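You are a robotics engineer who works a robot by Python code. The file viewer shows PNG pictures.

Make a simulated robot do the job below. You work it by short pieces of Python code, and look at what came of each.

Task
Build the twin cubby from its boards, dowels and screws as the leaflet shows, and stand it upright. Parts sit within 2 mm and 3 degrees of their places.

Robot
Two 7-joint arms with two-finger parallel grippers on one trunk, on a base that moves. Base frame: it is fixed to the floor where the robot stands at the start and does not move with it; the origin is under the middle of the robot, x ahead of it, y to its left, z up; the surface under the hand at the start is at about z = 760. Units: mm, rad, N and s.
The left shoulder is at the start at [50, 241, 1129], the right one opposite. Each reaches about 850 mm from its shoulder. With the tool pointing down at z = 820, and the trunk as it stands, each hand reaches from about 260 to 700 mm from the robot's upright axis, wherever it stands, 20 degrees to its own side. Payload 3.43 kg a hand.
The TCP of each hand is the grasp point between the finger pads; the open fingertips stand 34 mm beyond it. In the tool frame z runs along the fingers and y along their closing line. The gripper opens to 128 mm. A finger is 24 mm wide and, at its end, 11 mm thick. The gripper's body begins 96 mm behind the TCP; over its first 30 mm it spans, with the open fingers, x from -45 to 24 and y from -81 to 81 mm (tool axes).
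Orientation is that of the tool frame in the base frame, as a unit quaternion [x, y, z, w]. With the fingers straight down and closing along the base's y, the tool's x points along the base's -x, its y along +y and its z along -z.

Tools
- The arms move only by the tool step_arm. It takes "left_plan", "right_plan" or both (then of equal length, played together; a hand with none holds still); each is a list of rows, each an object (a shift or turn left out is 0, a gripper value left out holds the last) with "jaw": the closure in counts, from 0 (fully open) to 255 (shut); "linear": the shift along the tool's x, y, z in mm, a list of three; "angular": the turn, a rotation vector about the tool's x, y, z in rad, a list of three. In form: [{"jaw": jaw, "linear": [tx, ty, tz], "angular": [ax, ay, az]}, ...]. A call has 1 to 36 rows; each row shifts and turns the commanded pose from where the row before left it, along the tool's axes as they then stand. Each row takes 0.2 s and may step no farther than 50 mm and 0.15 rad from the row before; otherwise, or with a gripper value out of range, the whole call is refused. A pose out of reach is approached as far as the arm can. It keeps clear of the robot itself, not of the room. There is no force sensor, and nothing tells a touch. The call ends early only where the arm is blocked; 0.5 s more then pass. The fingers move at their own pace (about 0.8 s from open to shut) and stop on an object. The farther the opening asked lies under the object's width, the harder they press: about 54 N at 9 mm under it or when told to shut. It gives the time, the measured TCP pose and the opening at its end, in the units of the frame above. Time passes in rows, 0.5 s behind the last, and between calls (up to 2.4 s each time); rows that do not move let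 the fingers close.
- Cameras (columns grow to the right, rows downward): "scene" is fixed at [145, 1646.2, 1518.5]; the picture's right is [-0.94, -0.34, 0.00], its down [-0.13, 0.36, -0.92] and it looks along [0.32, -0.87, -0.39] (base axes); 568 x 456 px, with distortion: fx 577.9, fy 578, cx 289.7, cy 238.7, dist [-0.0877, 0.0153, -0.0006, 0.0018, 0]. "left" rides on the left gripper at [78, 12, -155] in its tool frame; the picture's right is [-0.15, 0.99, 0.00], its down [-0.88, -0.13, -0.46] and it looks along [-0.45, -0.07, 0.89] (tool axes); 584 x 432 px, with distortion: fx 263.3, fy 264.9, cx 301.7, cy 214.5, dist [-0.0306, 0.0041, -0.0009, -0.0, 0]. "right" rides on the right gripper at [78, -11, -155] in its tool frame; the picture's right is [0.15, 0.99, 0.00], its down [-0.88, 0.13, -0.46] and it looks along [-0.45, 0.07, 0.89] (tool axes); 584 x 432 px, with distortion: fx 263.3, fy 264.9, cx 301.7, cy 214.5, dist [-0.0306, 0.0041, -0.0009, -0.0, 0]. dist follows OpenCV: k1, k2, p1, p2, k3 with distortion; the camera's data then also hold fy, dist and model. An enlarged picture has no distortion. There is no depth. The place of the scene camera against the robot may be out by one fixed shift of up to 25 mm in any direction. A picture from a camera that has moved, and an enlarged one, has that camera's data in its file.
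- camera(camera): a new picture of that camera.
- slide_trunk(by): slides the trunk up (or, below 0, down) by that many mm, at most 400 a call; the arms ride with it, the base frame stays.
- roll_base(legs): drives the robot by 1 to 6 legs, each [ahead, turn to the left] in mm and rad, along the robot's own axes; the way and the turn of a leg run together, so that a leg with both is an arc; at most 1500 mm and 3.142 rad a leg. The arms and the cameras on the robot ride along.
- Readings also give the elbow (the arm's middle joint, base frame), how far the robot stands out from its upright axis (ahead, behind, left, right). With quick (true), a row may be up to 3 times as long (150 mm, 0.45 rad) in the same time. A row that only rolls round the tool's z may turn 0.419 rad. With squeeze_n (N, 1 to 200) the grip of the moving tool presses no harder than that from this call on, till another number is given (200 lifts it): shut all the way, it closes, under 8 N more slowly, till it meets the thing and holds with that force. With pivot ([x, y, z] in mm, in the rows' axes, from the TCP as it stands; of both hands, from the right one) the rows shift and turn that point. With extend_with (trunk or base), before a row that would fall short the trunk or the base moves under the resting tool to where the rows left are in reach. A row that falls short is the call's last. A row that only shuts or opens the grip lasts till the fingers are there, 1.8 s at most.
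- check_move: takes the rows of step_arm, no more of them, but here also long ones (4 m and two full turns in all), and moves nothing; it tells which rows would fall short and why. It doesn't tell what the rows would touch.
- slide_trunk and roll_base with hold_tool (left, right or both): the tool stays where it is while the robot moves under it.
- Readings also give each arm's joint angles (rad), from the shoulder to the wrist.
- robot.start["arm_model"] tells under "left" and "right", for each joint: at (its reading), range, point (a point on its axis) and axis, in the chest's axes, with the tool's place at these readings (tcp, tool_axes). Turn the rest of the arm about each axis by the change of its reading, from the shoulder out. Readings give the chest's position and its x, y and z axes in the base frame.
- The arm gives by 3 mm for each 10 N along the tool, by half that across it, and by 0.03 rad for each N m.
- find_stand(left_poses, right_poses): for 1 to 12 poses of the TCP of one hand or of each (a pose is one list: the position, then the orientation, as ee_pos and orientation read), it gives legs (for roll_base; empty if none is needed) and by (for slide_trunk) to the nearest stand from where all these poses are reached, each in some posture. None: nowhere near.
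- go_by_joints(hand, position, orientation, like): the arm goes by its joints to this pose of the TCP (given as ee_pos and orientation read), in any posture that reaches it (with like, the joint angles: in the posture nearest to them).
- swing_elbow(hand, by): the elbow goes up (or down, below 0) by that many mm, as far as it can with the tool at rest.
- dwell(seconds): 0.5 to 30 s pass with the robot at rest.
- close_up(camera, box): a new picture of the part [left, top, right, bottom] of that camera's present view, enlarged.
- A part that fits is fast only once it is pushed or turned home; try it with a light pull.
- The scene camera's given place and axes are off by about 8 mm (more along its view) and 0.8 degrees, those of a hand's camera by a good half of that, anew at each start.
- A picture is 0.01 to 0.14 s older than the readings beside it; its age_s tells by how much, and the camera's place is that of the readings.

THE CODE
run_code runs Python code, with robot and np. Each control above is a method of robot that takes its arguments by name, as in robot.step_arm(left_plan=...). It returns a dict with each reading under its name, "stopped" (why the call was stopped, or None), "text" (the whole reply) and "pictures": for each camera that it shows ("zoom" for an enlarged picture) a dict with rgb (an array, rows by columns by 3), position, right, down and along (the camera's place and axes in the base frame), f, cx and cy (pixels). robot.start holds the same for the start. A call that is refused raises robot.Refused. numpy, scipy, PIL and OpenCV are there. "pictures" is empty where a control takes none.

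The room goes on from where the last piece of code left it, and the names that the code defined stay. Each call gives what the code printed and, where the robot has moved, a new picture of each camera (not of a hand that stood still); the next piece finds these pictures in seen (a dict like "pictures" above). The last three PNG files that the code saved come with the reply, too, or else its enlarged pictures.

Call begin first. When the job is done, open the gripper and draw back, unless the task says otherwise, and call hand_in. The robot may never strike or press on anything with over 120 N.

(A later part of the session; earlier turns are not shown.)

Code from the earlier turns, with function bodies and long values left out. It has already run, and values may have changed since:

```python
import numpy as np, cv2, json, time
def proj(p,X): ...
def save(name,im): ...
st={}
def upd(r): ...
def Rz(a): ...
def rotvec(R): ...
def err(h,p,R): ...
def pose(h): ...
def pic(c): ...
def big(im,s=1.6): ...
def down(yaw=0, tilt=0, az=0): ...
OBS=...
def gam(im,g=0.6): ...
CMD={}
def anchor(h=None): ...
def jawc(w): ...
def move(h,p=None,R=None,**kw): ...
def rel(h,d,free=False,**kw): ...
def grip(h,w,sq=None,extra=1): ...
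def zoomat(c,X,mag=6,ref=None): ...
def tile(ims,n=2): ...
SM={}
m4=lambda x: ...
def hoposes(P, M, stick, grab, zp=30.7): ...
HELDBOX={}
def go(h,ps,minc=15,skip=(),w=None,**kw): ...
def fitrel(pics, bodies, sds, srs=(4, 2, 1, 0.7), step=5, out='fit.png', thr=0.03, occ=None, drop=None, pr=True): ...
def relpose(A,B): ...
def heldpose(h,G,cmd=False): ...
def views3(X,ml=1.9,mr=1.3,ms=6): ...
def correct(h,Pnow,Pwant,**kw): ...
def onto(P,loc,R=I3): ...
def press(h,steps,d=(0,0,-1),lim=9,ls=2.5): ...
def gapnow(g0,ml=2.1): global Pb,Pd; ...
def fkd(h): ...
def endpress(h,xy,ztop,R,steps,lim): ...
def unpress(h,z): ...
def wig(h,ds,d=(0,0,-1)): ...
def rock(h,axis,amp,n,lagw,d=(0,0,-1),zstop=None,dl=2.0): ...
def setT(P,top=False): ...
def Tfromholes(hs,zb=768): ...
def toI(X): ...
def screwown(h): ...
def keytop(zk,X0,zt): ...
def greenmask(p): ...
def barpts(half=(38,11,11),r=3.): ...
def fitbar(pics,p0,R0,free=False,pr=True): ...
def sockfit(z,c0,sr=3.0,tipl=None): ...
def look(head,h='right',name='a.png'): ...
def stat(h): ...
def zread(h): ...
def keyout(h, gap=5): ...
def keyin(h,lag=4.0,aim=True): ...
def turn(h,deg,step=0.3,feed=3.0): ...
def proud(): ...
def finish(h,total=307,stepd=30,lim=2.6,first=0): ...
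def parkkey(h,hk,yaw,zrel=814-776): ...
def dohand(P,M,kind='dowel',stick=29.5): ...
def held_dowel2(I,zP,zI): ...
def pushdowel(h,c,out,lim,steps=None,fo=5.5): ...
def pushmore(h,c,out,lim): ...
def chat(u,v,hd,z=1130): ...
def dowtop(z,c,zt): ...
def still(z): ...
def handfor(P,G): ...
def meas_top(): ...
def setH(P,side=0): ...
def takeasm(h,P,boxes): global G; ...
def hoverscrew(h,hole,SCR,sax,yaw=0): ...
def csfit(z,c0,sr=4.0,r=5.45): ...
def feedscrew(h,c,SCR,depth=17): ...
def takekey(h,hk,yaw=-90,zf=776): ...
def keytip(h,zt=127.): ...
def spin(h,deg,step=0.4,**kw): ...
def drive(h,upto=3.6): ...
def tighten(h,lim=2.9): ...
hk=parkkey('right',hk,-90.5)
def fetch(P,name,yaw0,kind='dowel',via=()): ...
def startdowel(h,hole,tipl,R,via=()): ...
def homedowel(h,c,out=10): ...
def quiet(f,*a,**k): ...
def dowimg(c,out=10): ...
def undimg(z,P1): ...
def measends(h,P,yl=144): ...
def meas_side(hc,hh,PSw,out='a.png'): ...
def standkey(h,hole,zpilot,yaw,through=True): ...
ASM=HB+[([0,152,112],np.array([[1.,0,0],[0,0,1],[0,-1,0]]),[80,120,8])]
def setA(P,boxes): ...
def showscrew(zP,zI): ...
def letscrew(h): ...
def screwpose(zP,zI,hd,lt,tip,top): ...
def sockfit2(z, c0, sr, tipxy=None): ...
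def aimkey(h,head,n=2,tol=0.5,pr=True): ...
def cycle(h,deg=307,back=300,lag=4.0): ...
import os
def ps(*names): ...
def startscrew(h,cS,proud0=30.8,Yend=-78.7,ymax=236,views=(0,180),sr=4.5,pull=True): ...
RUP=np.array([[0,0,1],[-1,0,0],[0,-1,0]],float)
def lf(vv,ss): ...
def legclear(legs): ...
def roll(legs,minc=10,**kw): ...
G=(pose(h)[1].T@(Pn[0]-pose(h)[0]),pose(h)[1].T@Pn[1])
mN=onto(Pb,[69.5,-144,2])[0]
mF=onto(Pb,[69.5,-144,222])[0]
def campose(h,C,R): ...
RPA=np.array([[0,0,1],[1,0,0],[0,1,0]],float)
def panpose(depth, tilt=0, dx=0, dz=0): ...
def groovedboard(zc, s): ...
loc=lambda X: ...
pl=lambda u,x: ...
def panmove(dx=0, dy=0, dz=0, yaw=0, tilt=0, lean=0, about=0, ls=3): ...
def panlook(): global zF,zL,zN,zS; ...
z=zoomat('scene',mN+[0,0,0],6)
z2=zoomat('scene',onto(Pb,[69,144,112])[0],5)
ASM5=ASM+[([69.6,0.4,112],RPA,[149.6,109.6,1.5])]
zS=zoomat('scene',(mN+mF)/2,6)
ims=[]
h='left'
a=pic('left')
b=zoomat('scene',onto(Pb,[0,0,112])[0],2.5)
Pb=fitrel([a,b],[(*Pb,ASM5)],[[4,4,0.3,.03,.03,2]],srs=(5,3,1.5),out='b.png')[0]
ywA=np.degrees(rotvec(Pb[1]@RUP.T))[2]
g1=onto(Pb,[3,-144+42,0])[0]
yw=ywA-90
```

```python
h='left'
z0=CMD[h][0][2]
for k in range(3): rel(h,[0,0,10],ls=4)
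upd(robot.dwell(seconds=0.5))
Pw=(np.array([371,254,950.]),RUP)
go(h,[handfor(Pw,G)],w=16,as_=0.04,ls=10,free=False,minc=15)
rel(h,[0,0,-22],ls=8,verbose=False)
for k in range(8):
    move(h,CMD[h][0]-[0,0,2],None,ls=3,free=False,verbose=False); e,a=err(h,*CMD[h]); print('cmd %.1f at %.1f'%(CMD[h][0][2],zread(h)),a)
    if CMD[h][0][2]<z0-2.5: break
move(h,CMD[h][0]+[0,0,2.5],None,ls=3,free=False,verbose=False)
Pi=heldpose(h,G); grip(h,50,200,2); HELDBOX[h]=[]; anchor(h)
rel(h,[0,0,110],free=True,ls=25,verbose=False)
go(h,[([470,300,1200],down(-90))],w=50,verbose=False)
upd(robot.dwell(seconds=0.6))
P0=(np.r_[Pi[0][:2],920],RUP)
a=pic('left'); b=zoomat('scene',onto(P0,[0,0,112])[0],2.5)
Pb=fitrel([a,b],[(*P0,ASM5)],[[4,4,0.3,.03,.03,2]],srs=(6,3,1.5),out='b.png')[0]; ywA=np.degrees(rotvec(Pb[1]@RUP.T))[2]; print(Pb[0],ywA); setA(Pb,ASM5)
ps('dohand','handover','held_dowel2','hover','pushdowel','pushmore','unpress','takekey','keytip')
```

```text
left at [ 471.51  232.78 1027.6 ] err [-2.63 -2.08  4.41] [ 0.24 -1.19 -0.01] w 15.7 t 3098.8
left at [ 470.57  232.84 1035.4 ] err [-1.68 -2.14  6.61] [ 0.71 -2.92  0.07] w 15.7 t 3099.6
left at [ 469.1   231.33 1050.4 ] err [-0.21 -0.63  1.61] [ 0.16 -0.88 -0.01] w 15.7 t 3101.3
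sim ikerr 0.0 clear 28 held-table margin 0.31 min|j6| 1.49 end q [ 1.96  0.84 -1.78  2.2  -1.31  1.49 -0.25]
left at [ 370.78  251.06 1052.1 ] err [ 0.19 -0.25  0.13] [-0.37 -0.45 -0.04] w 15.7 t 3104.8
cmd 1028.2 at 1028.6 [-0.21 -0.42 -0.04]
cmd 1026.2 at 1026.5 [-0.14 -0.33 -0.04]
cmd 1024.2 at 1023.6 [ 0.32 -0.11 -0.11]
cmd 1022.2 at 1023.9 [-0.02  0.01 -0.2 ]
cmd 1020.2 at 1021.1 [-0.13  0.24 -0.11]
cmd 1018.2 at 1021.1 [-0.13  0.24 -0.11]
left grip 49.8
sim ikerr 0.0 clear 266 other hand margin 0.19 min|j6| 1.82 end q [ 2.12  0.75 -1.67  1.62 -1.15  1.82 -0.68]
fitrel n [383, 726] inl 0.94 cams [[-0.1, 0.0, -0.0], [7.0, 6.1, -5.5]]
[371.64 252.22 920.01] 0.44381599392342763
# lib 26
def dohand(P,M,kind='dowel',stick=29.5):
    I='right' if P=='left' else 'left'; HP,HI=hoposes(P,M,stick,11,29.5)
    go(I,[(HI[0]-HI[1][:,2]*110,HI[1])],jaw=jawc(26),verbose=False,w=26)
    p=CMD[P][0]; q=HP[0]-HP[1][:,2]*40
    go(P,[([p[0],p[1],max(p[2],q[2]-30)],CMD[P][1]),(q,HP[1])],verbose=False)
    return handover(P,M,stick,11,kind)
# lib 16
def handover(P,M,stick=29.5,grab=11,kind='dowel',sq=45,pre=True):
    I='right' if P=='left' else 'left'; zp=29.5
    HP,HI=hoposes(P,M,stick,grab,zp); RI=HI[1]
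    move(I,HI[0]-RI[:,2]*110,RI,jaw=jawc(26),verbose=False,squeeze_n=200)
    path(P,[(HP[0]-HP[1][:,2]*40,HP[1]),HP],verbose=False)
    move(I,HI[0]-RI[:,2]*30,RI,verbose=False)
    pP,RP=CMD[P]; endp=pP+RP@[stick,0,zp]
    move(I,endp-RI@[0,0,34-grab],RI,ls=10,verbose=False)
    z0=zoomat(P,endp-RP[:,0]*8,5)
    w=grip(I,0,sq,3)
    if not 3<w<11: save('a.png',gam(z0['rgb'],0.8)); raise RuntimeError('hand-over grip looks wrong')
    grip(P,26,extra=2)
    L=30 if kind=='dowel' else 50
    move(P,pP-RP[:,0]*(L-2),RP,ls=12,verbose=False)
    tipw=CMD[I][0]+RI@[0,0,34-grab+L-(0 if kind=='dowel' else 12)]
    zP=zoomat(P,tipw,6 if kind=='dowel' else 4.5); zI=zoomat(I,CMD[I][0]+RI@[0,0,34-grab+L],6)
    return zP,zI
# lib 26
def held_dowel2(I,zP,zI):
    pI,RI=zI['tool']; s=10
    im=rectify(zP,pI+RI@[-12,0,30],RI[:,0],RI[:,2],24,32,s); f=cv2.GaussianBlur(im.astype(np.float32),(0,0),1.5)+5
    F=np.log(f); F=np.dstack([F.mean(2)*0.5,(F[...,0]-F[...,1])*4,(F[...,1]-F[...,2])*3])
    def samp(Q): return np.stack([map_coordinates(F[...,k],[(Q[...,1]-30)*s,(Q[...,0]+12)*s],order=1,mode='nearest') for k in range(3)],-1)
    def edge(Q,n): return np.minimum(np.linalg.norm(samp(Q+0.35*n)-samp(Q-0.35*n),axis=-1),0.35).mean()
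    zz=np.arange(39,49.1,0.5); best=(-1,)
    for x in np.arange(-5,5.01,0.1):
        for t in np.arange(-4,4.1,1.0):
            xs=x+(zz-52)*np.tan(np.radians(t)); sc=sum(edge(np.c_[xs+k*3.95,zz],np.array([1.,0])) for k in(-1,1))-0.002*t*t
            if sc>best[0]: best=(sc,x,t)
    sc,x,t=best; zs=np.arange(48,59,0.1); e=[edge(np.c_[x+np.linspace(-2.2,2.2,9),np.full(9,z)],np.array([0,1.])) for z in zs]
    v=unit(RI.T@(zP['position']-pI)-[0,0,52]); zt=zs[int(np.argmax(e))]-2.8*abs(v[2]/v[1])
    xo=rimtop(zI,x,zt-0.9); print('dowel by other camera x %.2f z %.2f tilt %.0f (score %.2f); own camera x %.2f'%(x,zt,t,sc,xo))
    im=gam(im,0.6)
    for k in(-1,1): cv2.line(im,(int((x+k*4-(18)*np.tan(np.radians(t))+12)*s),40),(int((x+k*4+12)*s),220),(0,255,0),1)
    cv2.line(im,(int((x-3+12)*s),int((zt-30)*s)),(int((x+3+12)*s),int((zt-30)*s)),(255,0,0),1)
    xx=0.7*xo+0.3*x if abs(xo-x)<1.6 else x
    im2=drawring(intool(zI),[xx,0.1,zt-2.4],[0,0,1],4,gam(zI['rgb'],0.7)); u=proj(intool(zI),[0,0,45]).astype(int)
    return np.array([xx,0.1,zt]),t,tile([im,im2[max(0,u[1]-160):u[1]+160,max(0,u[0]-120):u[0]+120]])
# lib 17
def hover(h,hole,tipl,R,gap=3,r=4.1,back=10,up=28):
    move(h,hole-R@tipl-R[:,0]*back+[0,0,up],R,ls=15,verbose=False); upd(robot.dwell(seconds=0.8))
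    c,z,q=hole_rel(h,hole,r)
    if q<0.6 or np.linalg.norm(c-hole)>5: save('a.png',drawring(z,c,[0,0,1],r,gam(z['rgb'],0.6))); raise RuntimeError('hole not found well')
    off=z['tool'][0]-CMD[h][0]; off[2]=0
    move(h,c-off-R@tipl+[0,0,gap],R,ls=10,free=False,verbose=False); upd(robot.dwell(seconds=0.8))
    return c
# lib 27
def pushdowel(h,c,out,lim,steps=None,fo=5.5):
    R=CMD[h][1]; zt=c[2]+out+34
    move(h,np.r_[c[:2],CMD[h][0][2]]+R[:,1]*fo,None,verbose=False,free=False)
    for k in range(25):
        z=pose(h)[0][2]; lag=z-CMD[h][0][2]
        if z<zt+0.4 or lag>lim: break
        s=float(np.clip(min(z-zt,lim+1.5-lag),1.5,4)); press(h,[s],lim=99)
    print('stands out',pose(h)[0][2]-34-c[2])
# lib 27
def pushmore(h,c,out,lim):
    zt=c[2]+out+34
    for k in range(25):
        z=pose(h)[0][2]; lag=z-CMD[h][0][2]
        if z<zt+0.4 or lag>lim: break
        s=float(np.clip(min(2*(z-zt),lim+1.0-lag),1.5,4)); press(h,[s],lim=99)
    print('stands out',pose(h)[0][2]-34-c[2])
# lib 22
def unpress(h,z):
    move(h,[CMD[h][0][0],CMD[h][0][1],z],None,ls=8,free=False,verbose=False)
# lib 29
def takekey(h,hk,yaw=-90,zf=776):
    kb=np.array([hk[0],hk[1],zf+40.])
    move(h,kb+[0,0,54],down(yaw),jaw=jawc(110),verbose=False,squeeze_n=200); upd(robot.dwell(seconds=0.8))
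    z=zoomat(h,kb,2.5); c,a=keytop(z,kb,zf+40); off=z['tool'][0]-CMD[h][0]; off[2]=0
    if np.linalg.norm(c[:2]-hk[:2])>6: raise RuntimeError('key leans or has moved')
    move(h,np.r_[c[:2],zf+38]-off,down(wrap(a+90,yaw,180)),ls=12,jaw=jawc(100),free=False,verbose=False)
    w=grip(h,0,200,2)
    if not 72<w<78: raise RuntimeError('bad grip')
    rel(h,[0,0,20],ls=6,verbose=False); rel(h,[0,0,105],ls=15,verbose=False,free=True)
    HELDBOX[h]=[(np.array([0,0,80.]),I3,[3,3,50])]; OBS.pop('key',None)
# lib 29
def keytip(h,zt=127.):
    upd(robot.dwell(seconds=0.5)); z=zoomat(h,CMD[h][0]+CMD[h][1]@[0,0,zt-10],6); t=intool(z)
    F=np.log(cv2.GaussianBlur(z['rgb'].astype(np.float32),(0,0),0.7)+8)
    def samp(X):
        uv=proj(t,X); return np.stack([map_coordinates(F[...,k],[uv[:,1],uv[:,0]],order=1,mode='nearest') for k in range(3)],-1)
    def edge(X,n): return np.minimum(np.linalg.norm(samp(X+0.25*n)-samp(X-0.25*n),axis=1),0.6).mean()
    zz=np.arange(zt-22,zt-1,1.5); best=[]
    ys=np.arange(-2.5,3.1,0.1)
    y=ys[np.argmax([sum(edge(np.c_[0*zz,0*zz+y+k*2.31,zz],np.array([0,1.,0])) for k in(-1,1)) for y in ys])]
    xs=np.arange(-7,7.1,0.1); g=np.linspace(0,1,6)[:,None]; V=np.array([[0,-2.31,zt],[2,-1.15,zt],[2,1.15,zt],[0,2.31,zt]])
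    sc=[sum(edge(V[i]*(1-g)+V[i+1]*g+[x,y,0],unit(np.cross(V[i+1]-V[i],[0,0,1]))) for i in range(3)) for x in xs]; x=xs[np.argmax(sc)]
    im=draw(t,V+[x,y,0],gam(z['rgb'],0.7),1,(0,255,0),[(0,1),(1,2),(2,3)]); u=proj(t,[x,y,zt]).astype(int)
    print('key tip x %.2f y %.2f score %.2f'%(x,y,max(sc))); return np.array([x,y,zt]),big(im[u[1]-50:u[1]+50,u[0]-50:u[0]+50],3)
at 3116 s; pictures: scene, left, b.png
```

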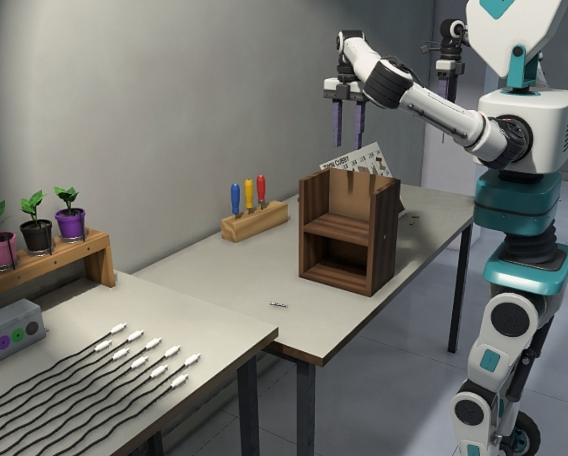

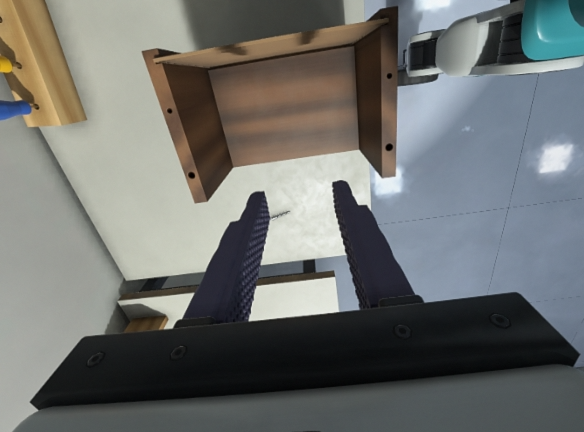

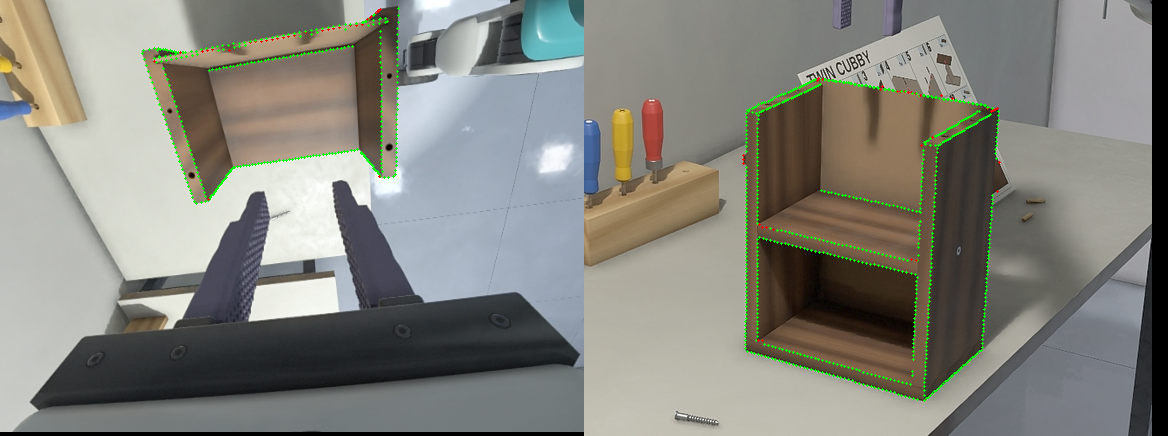

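```python
go('left',[([450,430,1220],down(-30))],w=50,verbose=False)
h='right'
pil=onto(Pb,[25,-144,0])[0]; print(pil)
go(h,[([420,20,1250],down(60)),(pil+[0,-10,175],down(90))],verbose=False)
hk,dep=standkey(h,pil,pil[2],90,through=False)
save('a.png',tile([cv2.imread('/workdir/park.png')[...,::-1] if os.path.exists('/workdir/park.png') else np.zeros((10,10,3),np.uint8),look(hk,h,None)],1))
```

```text
sim ikerr 0.0 clear 117 bottom margin 0.04 min|j6| 1.97 end q [ 2.19  1.02 -1.7   1.58 -1.23  1.97  0.08]
[ 371.84  227.2  1064.01]
sim ikerr 0.0 clear 22 other hand margin 0.15 min|j6| 1.75 end q [ 2.22 -0.25 -1.52  1.08 -0.96  1.75 -0.17]
right hand would fall short: row 3 (row 3: the arm would meet the robot's body; short by 5.0 mm and 0.017 rad; no clear posture reaches the last pose from here; it does with the base 100.0 mm ahead and 0.0 to the left; it does with the tool turned by [0.227, 0.14, 0.0] rad about the base axes; with extend_with the robot looks for a place from which the rows are in reach)
Traceback (most recent call last):
  File "code298", line 4, in <module>
    go(h,[([420,20,1250],down(60)),(pil+[0,-10,175],down(90))],verbose=False)
    ~~^^^^^^^^^^^^^^^^^^^^^^^^^^^^^^^^^^^^^^^^^^^^^^^^^^^^^^^^^^^^^^^^^^^^^^^
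RuntimeError: out of reach
at 3118 s; pictures: scene, left
```

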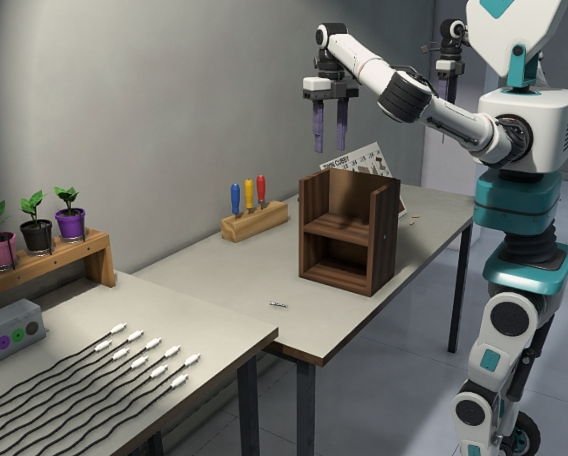

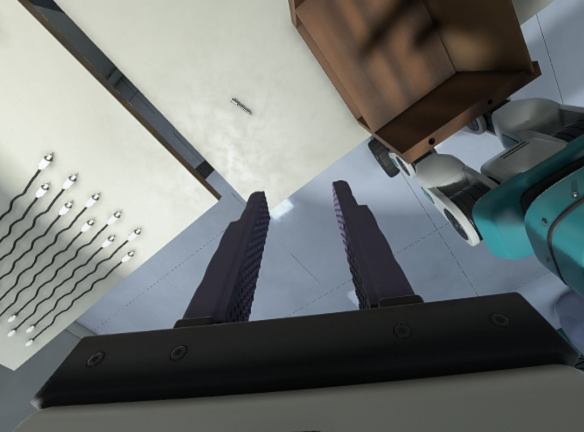

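```python
roll([[0,20]])
h='right'
go(h,[([420,60,1250],down(60)),(pil+[0,-10,175],down(90))],verbose=False)
hk,dep=standkey(h,pil,pil[2],90,through=False)
save('a.png',look(hk,h,None))
```

```text
base [21.34 75.41 20.6 ] None
sim ikerr 0.0 clear 42 held-panel margin 0.15 min|j6| 1.75 end q [ 2.18  0.16 -1.54  1.46 -0.98  1.75  0.15]
sim ikerr 0.0 clear 11 held-bottom margin 0.35 min|j6| 1.66 end q [ 2.17  0.17 -1.61  1.54 -0.98  1.66  0.16]
hole [ 372.36  226.88 1064.01] q 1.00
right at [ 373.36  227.98 1190.6 ] err [-0.31 -0.37 -4.51] [-0.01  0.15  0.21] w 74.7 t 3128.0
tip below pilot mouth 0.4 lag 4.5
at 3128 s; pictures: scene, right, left, park.png, a.png
```

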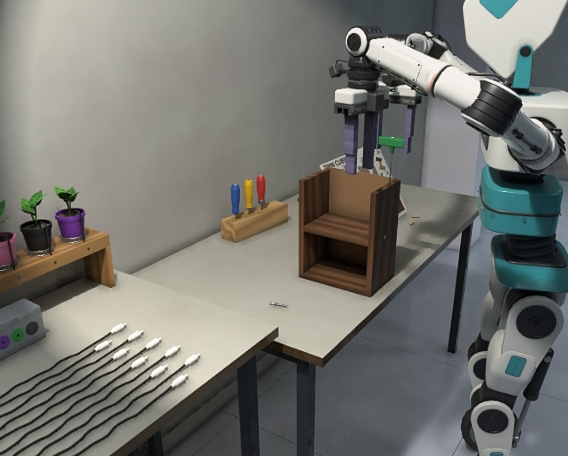

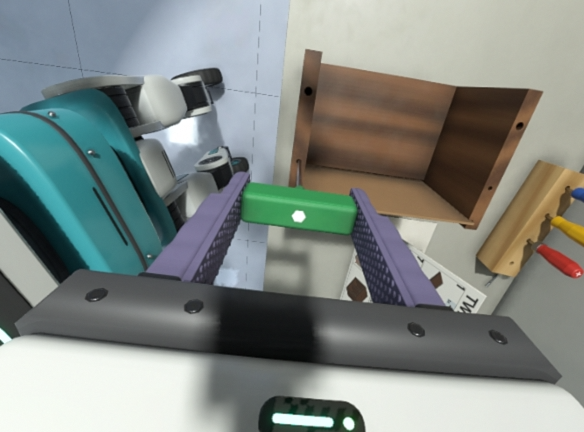

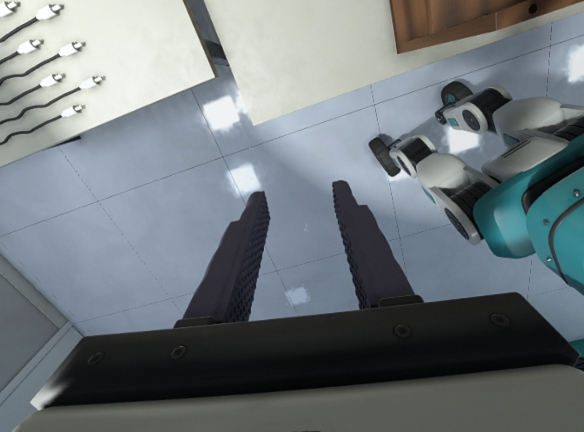

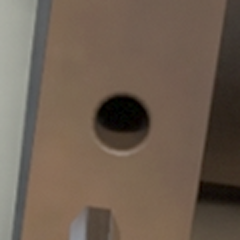

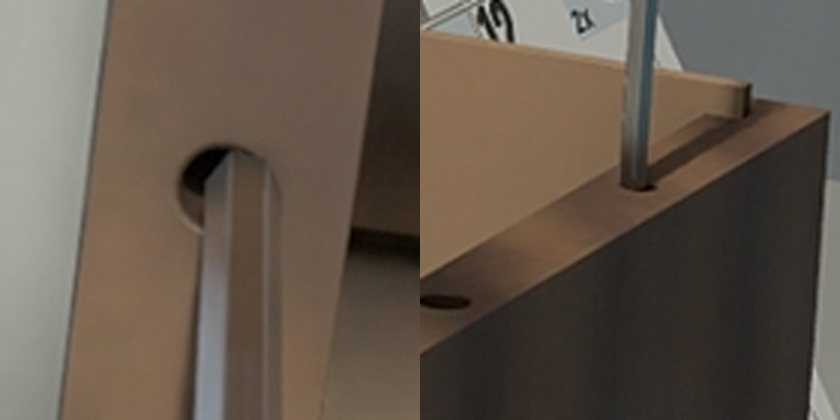

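```python
h='right'
wig(h,[[0,0,3.2],[-1.6,0.3,0],[-0.4,0,-1.5]])
save('a.png',look(hk,h,None))
```

```text
cmd [ 373.05  227.61 1189.29] at [ 373.55  228.03 1190.6 ] lag 1.3 side [-0.5  -0.42  0.  ] ang [-0.01  0.15  0.21]
cmd [ 371.45  227.91 1189.29] at [ 371.71  227.56 1191.3 ] lag 2.0 side [-0.26  0.35  0.  ] ang [-0.03  0.31  0.21]
cmd [ 371.05  227.91 1187.79] at [ 371.52  227.51 1191.3 ] lag 3.5 side [-0.47  0.4   0.  ] ang [-0.03  0.31  0.21]
at 3130 s; pictures: scene, a.png
```

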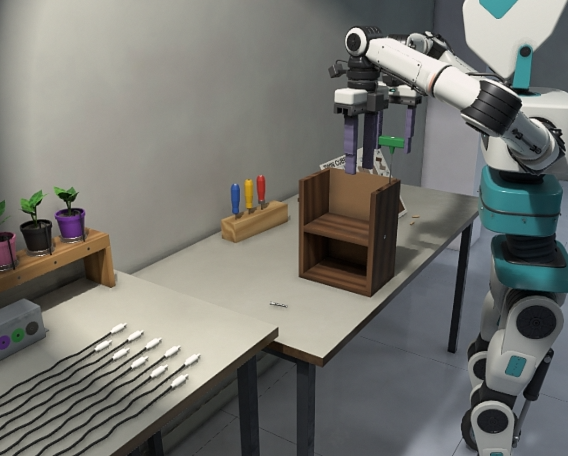

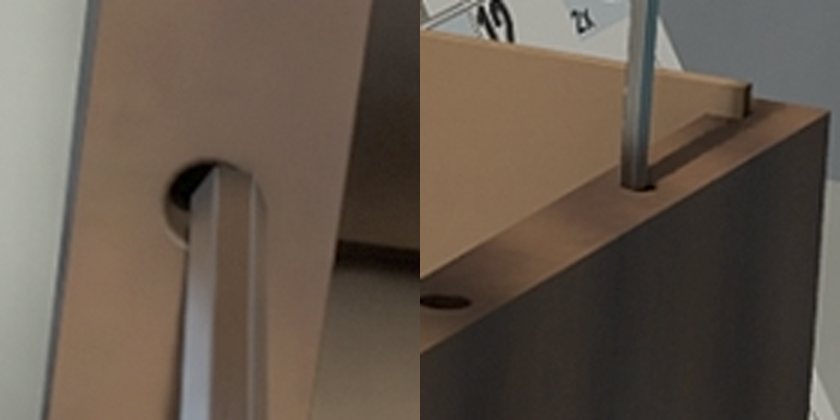

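```python
h='right'
wig(h,[[0.3,0,4.2]]); upd(robot.dwell(seconds=0.5))
save('a.png',look(hk,h,None))
```

```text
cmd [ 371.35  227.91 1191.99] at [ 370.71  228.24 1191.8 ] lag -0.2 side [ 0.64 -0.32  0.  ] ang [ 0.1  -0.08  0.05]
at 3131 s; pictures: scene, a.png
```

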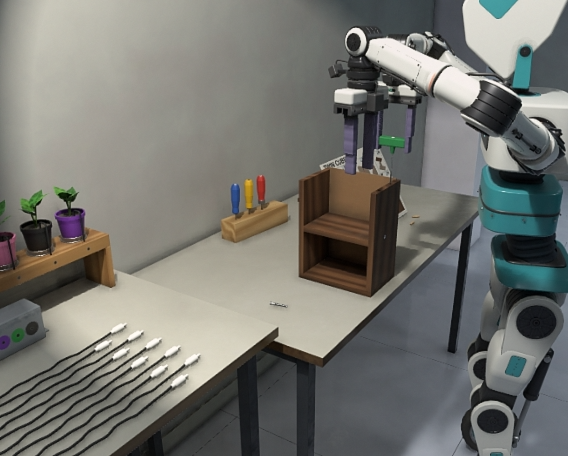

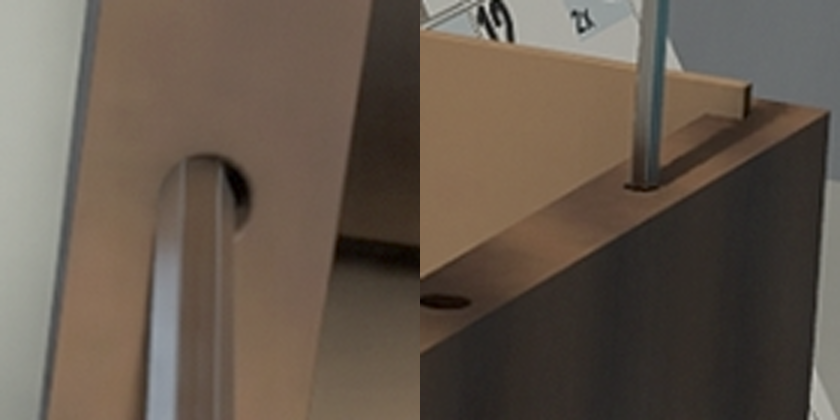

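```python
h='right'
wig(h,[[0.55,-0.3,0]]); upd(robot.dwell(seconds=0.5)); i1=look(hk,h,None)
wig(h,[[0,0,-2],[0,0,-2]])
save('a.png',tile([i1,look(hk,h,None)],1))
```

```text
cmd [ 371.9   227.61 1191.99] at [ 370.91  228.29 1192.  ] lag 0.0 side [ 0.99 -0.67  0.  ] ang [ 0.1  -0.08  0.05]
cmd [ 371.9   227.61 1189.99] at [ 372.    227.22 1189.7 ] lag -0.3 side [-0.1   0.39  0.  ] ang [ 0.1  -0.08  0.05]
cmd [ 371.9   227.61 1187.99] at [ 372.51  226.84 1188.2 ] lag 0.2 side [-0.61  0.78  0.  ] ang [ 0.1  -0.08  0.05]
at 3134 s; pictures: scene, right, a.png
```

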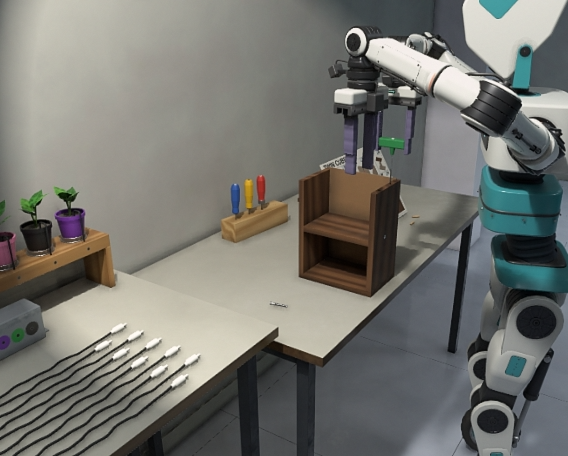

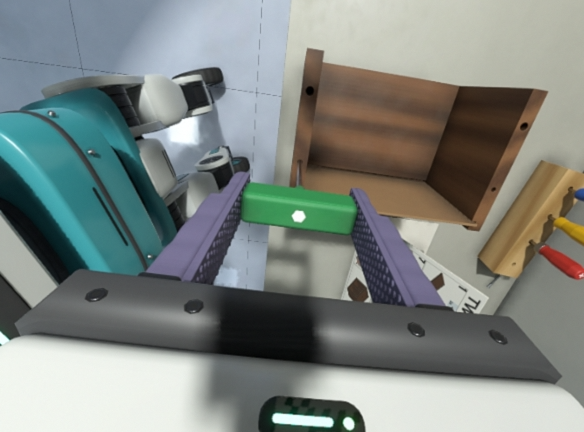

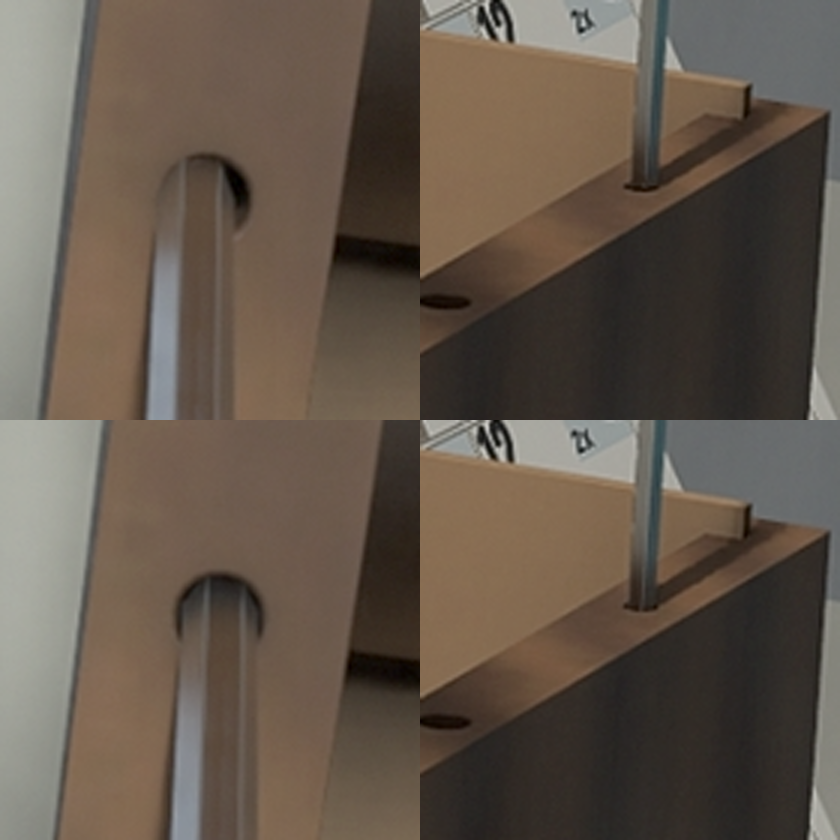

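```python
h='right'
o=press(h,[5,6,6,6,5,3,2,1.5],lim=3)
dep=1064-(zread(h)-127); print('depth',dep)
if dep>33:
    grip(h,105,200,2); HELDBOX[h]=[]; anchor(h); zkey=zread(h); rel(h,[0,0,75],ls=15,verbose=False,free=True)
    OBS['key']=(np.r_[hk[:2],1118],Rz(0.4),[40,12,54]); print(zkey)
    save('a.png',zoomat('scene',np.r_[hk[:2],1110],6)['rgb'])
print(SM)
```

```text
at 1181.9 lag -1.1 side [-0.37  0.22  0.  ] ang [ 0.1  -0.08  0.05] w 74.7
at 1176.8 lag -0.2 side [-1.02 -0.05  0.  ] ang [ 0.1  -0.08  0.05] w 74.7
at 1169.6 lag -1.4 side [-0.76  0.94  0.  ] ang [ 0.1  -0.08  0.05] w 74.7
at 1165.0 lag 0.0 side [-0.76  0.53  0.  ] ang [ 0.1  -0.08  0.05] w 74.7
at 1159.9 lag -0.1 side [-0.56 -0.66  0.  ] ang [ 0.1  -0.08  0.05] w 74.7
at 1157.6 lag 0.6 side [-0.27 -0.58  0.  ] ang [ 0.1  -0.08  0.05] w 74.7
at 1154.7 lag -0.3 side [0.76 1.44 0.  ] ang [ 0.1  -0.08  0.05] w 74.7
at 1154.1 lag 0.6 side [0.96 0.25 0.  ] ang [ 0.1  -0.08  0.05] w 74.7
depth 36.90000000000009
right grip 104.8
1154.0
{'d2': (array([ 495.58, -276.42]), np.float64(89.99646732483978)), 'd3': (array([ 512.21, -350.73]), np.float64(-136.78921957140835)), 's3': (array([549.83, 515.88]), np.float64(18.601817519331558)), 's6': (array([ 982.85, -114.53]), np.float64(-109.5413136482453))}
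at 3142 s; pictures: scene, right, a.png
```

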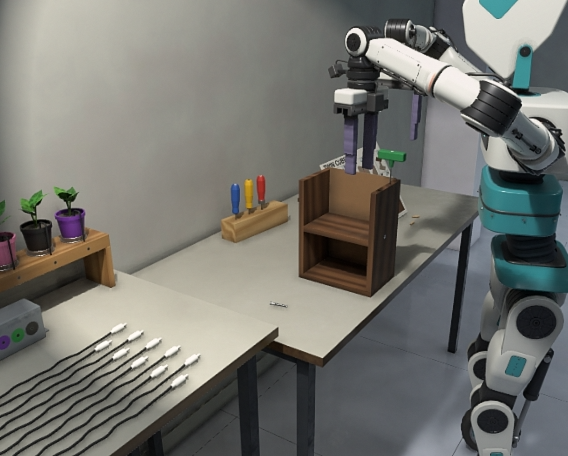

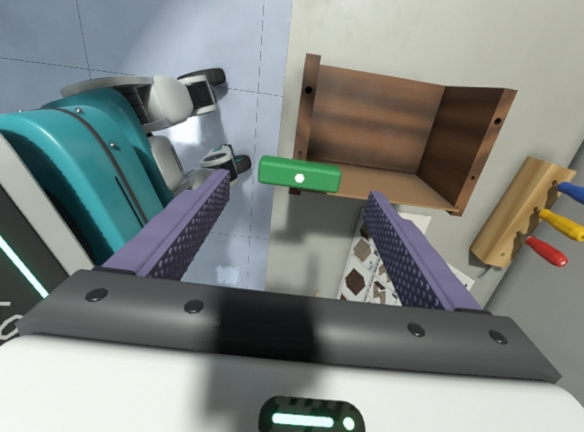

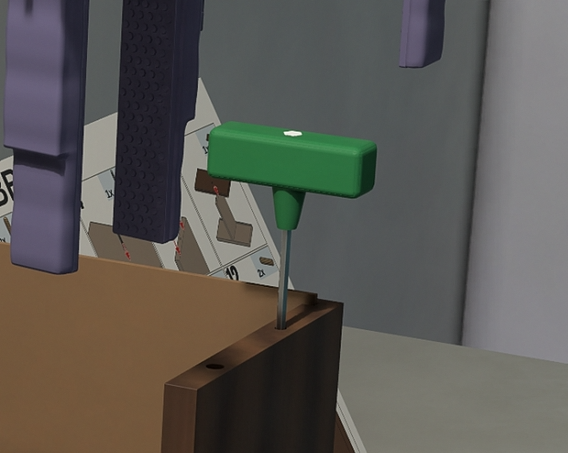

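```python
go('right',[([380,120,1235],down(90)),([440,0,1220],down(70))],w=105,verbose=False)
roll([[0,-24]])
print(pose('right')[0],pose('left')[0])
HP,HI=hoposes('right',[440,-30,1205],29.5,11,29.5); print(HP,HI)
fetch('right','d2',90,'dowel',via=[([450,-230,1000],down(90))])
print(st['right_gripper_width'])
```

```text
sim ikerr 0.0 clear 28 key margin 0.15 min|j6| 1.74 end q [ 2.21  0.87 -1.6   1.9  -1.01  1.86  0.25]
base [21.68 75.29 -3.52] None
[ 374.89 -163.88 1219.7 ] [ 473.27  398.75 1221.2 ]
(array([ 456.44,  -23.3 , 1205.  ]), array([[ 0.04,  1.  ,  0.04],
       [ 0.71, -0.06,  0.71],
       [ 0.71, -0.  , -0.71]])) (array([ 460.  ,   34.57, 1221.26]), array([[ 1.  , -0.04, -0.04],
       [-0.06, -0.71, -0.71],
       [-0.  ,  0.71, -0.71]]))
sim ikerr 0.0 clear 65 leaflet margin 0.48 min|j6| 1.29 end q [ 1.37  0.94 -1.68  1.51 -1.67  1.29 -1.04]
sim ikerr 0.0 clear 39 leaflet margin 0.72 min|j6| 1.10 end q [ 1.33  0.85 -1.84  1.38 -1.65  1.1  -1.06]
dowel [ 495.   -276.17] ang 89.8 len 31.2 wid 8.0
dowel [ 495.45 -275.17] ang 89.7 len 31.3 wid 7.8
right at [ 496.7  -290.72  796.7 ] err [-1.32  1.56 -2.  ] [-0.05 -0.25 -0.03] w 30.6 t 3153.1
right grip 6.1
width after lift 6.1
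6.1
at 3156 s; pictures: scene, right, left, find.png
```

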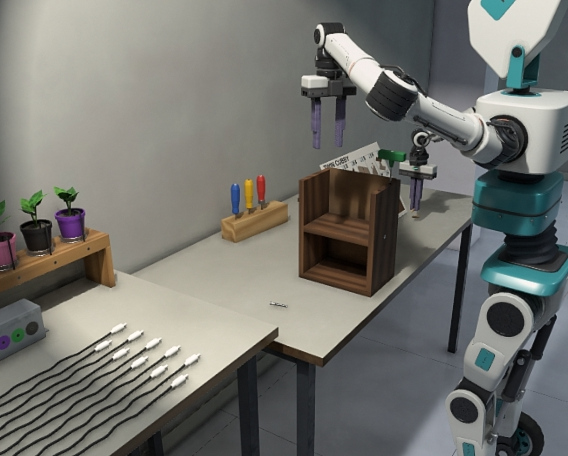

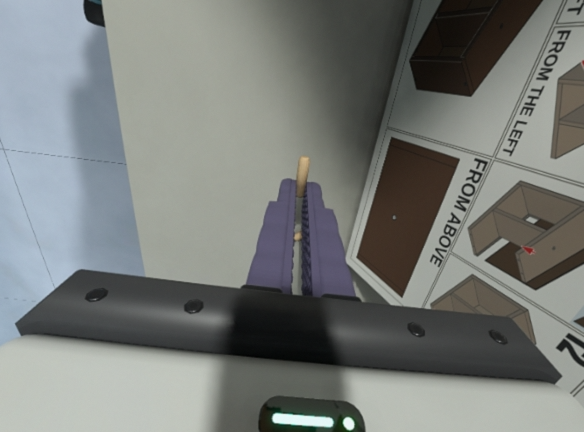

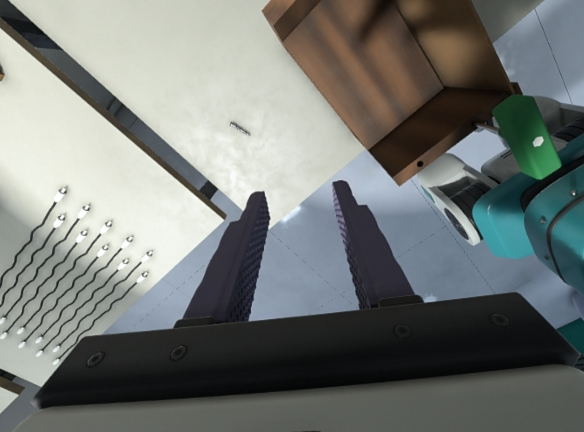

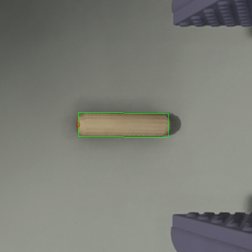

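```python
M=[440,0,1205]
zP,zI=dohand('right',M,'dowel')
tipl,t,im=held_dowel2('left',zP,zI); save('a.png',big(im,2))
```

```text
sim ikerr 0.0 clear 71 key margin 0.61 min|j6| 1.40 end q [ 2.02  0.81 -1.43  1.58 -0.75  1.4   0.94]
sim ikerr 0.0 clear 91 table margin 0.06 min|j6| 1.29 end q [ 1.81  0.82 -1.33  1.72 -0.9   1.29 -0.57]
left grip 6.0
right grip 26.4
dowel by other camera x 0.20 z 53.72 tilt 0 (score 0.70); own camera x -0.21
at 3170 s; pictures: scene, right, left, a.png
```

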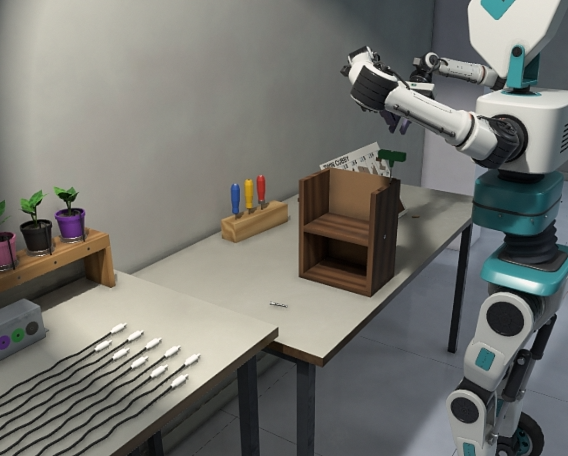

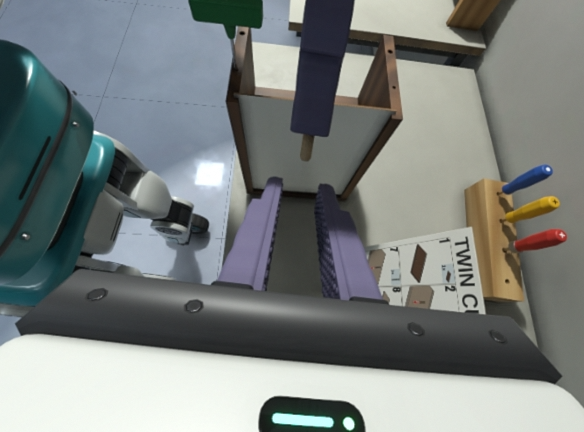

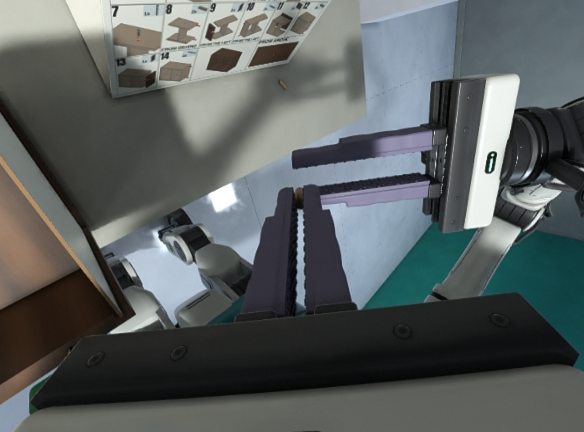

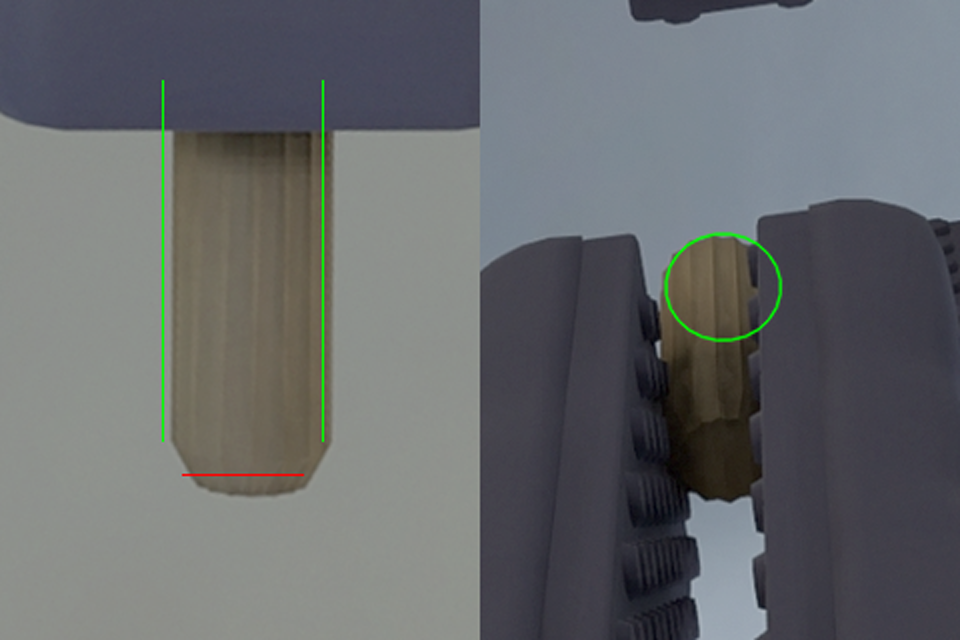

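```python
p,R=CMD['right']; go('right',[(p-R[:,2]*60+[0,-60,0],R),([450,-250,1150],down(90))],verbose=False,minc=5)
hF=onto(Pb,[-45,-144,224])[0]; hN=onto(Pb,[-45,-144,0])[0]; print(hF,hN)
R=down(0)
c,d=startdowel('left',hF,tipl,R,via=[([520,230,1220],down(0))])
```

```text
sim ikerr 0.0 clear 40 other hand margin 0.16 min|j6| 1.42 end q [ 1.94  0.96 -1.56  1.71 -1.31  1.85 -0.85]
[ 595.29  298.94 1064.02] [ 371.29  297.2  1064.02]
sim ikerr 0.0 clear 65 top margin 0.20 min|j6| 1.76 end q [ 2.01  0.61 -1.77  1.19 -1.26  1.76  0.64]
hole [ 595.53  298.27 1064.02] r 4.17 q 1.00 tool-cmd [-0.69 -0.95  0.97]
at 1117.5 lag 1.8 side [0.48 1.22 0.  ] ang [-0.01  0.11 -0.05] w 6.0
at 1114.1 lag 2.4 side [0.67 0.86 0.  ] ang [-0.01  0.11 -0.05] w 6.0
at 1114.3 lag 5.6 side [ 1.19 -0.77  0.  ] ang [-0.04  0.34 -0.05] w 6.0
depth 3.4
at 3181 s; pictures: scene, right, left, a.png
```

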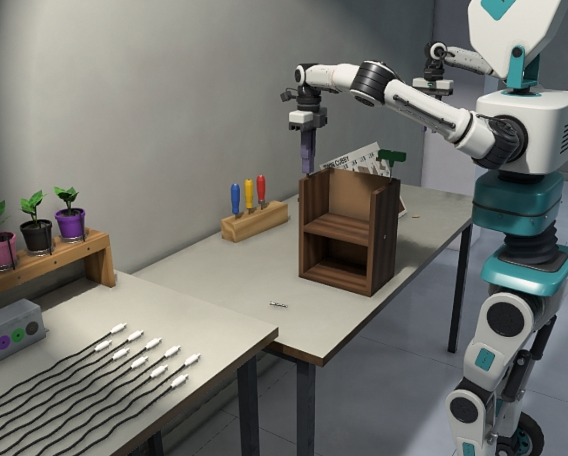

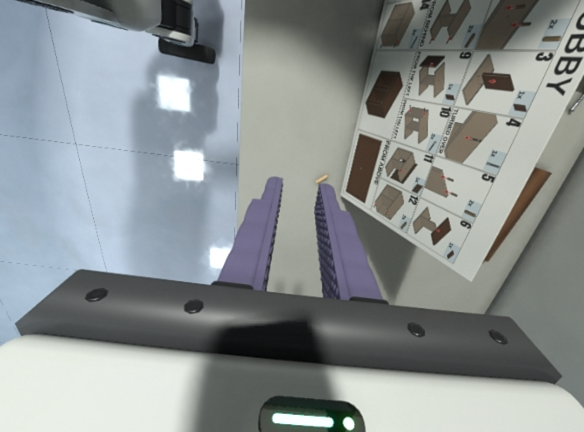

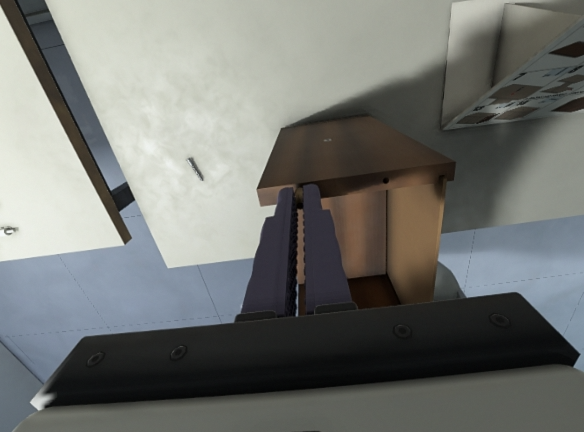

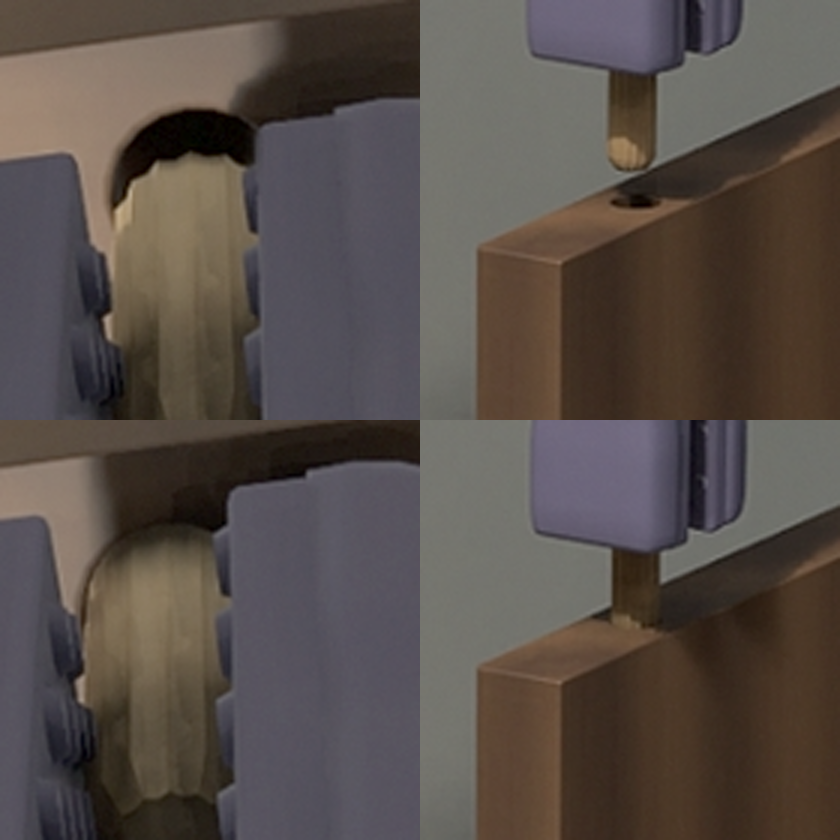

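```python
h='left'
o=press(h,[3,2],lim=9); print('depth %.1f'%(c[2]+tipl[2]-o[-1][0]))
unpress(h,zread(h)-1)
homedowel(h,c,9.6); cDF=c
save('a.png',look(c+[0,0,5],h,None))
```

```text
at 1111.9 lag 6.2 side [ 0.46 -0.33  0.  ] ang [ 0.07  0.36 -0.05] w 6.0
at 1110.5 lag 6.8 side [0.65 0.54 0.  ] ang [ 0.07  0.36 -0.16] w 6.0
depth 7.2
left grip 26.1
left grip 0.0
at 1131.6 lag 1.1 side [-0.92 -0.44  0.  ] ang [-0.03  0.23 -0.16] w 0.0
at 1126.8 lag 0.3 side [0.16 0.56 0.  ] ang [-0.01  0.11 -0.16] w 0.0
at 1124.0 lag 1.5 side [ 0.19 -0.77  0.  ] ang [-0.01  0.11 -0.16] w 0.0
at 1121.4 lag 2.9 side [-0.22  0.05  0.  ] ang [-0.03  0.23 -0.16] w 0.0
at 1121.2 lag 6.7 side [-0.13  0.07  0.  ] ang [-0.04  0.34 -0.05] w 0.0
at 1119.0 lag 8.5 side [-0.37  0.22  0.  ] ang [-0.07  0.57 -0.16] w 0.0
at 1118.9 lag 12.4 side [0.62 0.37 0.  ] ang [-0.2   0.67 -0.16] w 0.0
at 1117.5 lag 15.0 side [1.6 0.2 0. ] ang [-0.23  0.9  -0.05] w 0.0
at 1115.1 lag 16.6 side [-0.59  0.27  0.  ] ang [-0.23  0.9  -0.05] w 0.0
at 1114.7 lag 19.1 side [0.86 1.46 0.  ] ang [-0.24  1.01 -0.05] w 0.0
stands out 16.678052839534075
at 1112.8 lag 21.2 side [0.75 0.3  0.  ] ang [-0.37  1.11 -0.05] w 0.0
at 1110.6 lag 23.0 side [0.21 0.37 0.  ] ang [-0.37  1.11 -0.05] w 0.0
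at 1109.1 lag 25.0 side [0.67 0.59 0.  ] ang [-0.5   1.21 -0.16] w 0.0
at 1109.0 lag 26.4 side [ 1.26 -0.09  0.  ] ang [-0.51  1.32 -0.16] w 0.0
stands out 10.97805283953403
at 3197 s; pictures: scene, left, a.png
```

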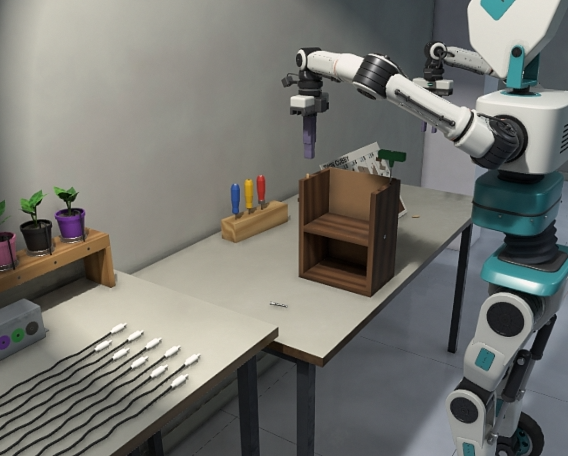

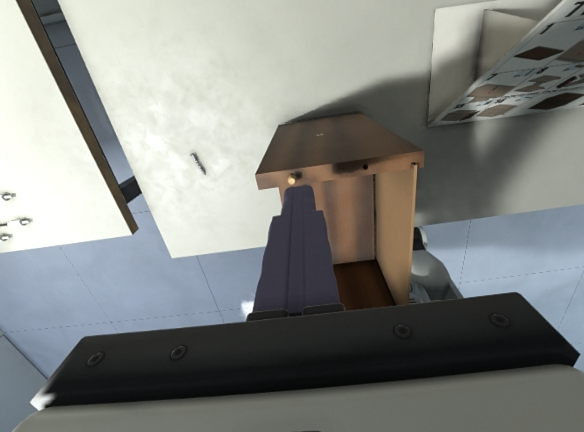

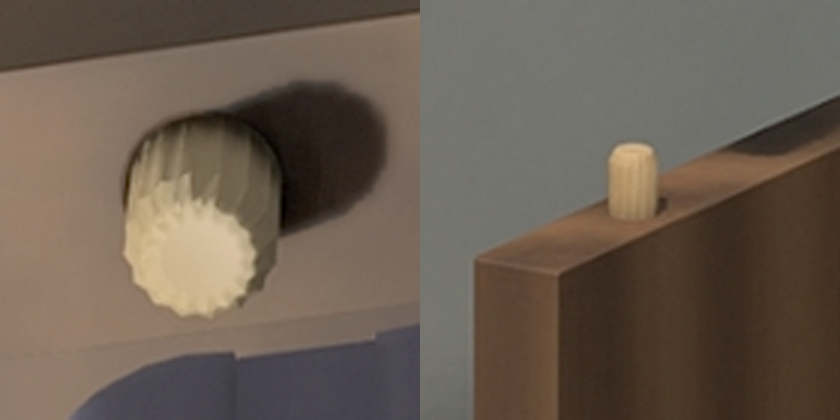

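```python
h='left'; c=cDF
move(h,np.r_[c[:2],1112]+CMD[h][1][:,1]*5.5,down(0),ls=10,verbose=False,free=False)
press(h,[6,6,6,4],lim=22)
pushmore(h,c,9.6,27.3); unpress(h,c[2]+9.6+34+14); anchor(h); rel(h,[0,0,30],free=True,verbose=False)
save('a.png',look(c+[0,0,5],h,None))
```

```text
at 1109.4 lag 3.4 side [-0.82  0.82  0.  ] ang [-0.03  0.23  0.29] w 0.0
at 1109.3 lag 9.3 side [-0.6   0.78  0.  ] ang [-0.09  0.68  0.29] w 0.0
at 1109.3 lag 15.3 side [-0.43  0.92  0.  ] ang [-0.14  1.14  0.18] w 0.0
at 1109.3 lag 19.3 side [-0.33  0.95  0.  ] ang [-0.14  1.14  0.29] w 0.0
at 1108.2 lag 21.6 side [1.13 0.49 0.  ] ang [-0.28  1.35  0.29] w 0.0
at 1108.2 lag 23.1 side [1.2  0.61 0.  ] ang [-0.19  1.48  0.29] w 0.0
at 1108.0 lag 24.4 side [1.13 0.49 0.  ] ang [-0.28  1.35  0.29] w 0.0
stands out 9.97805283953403
at 3205 s; pictures: scene, left, a.png
```

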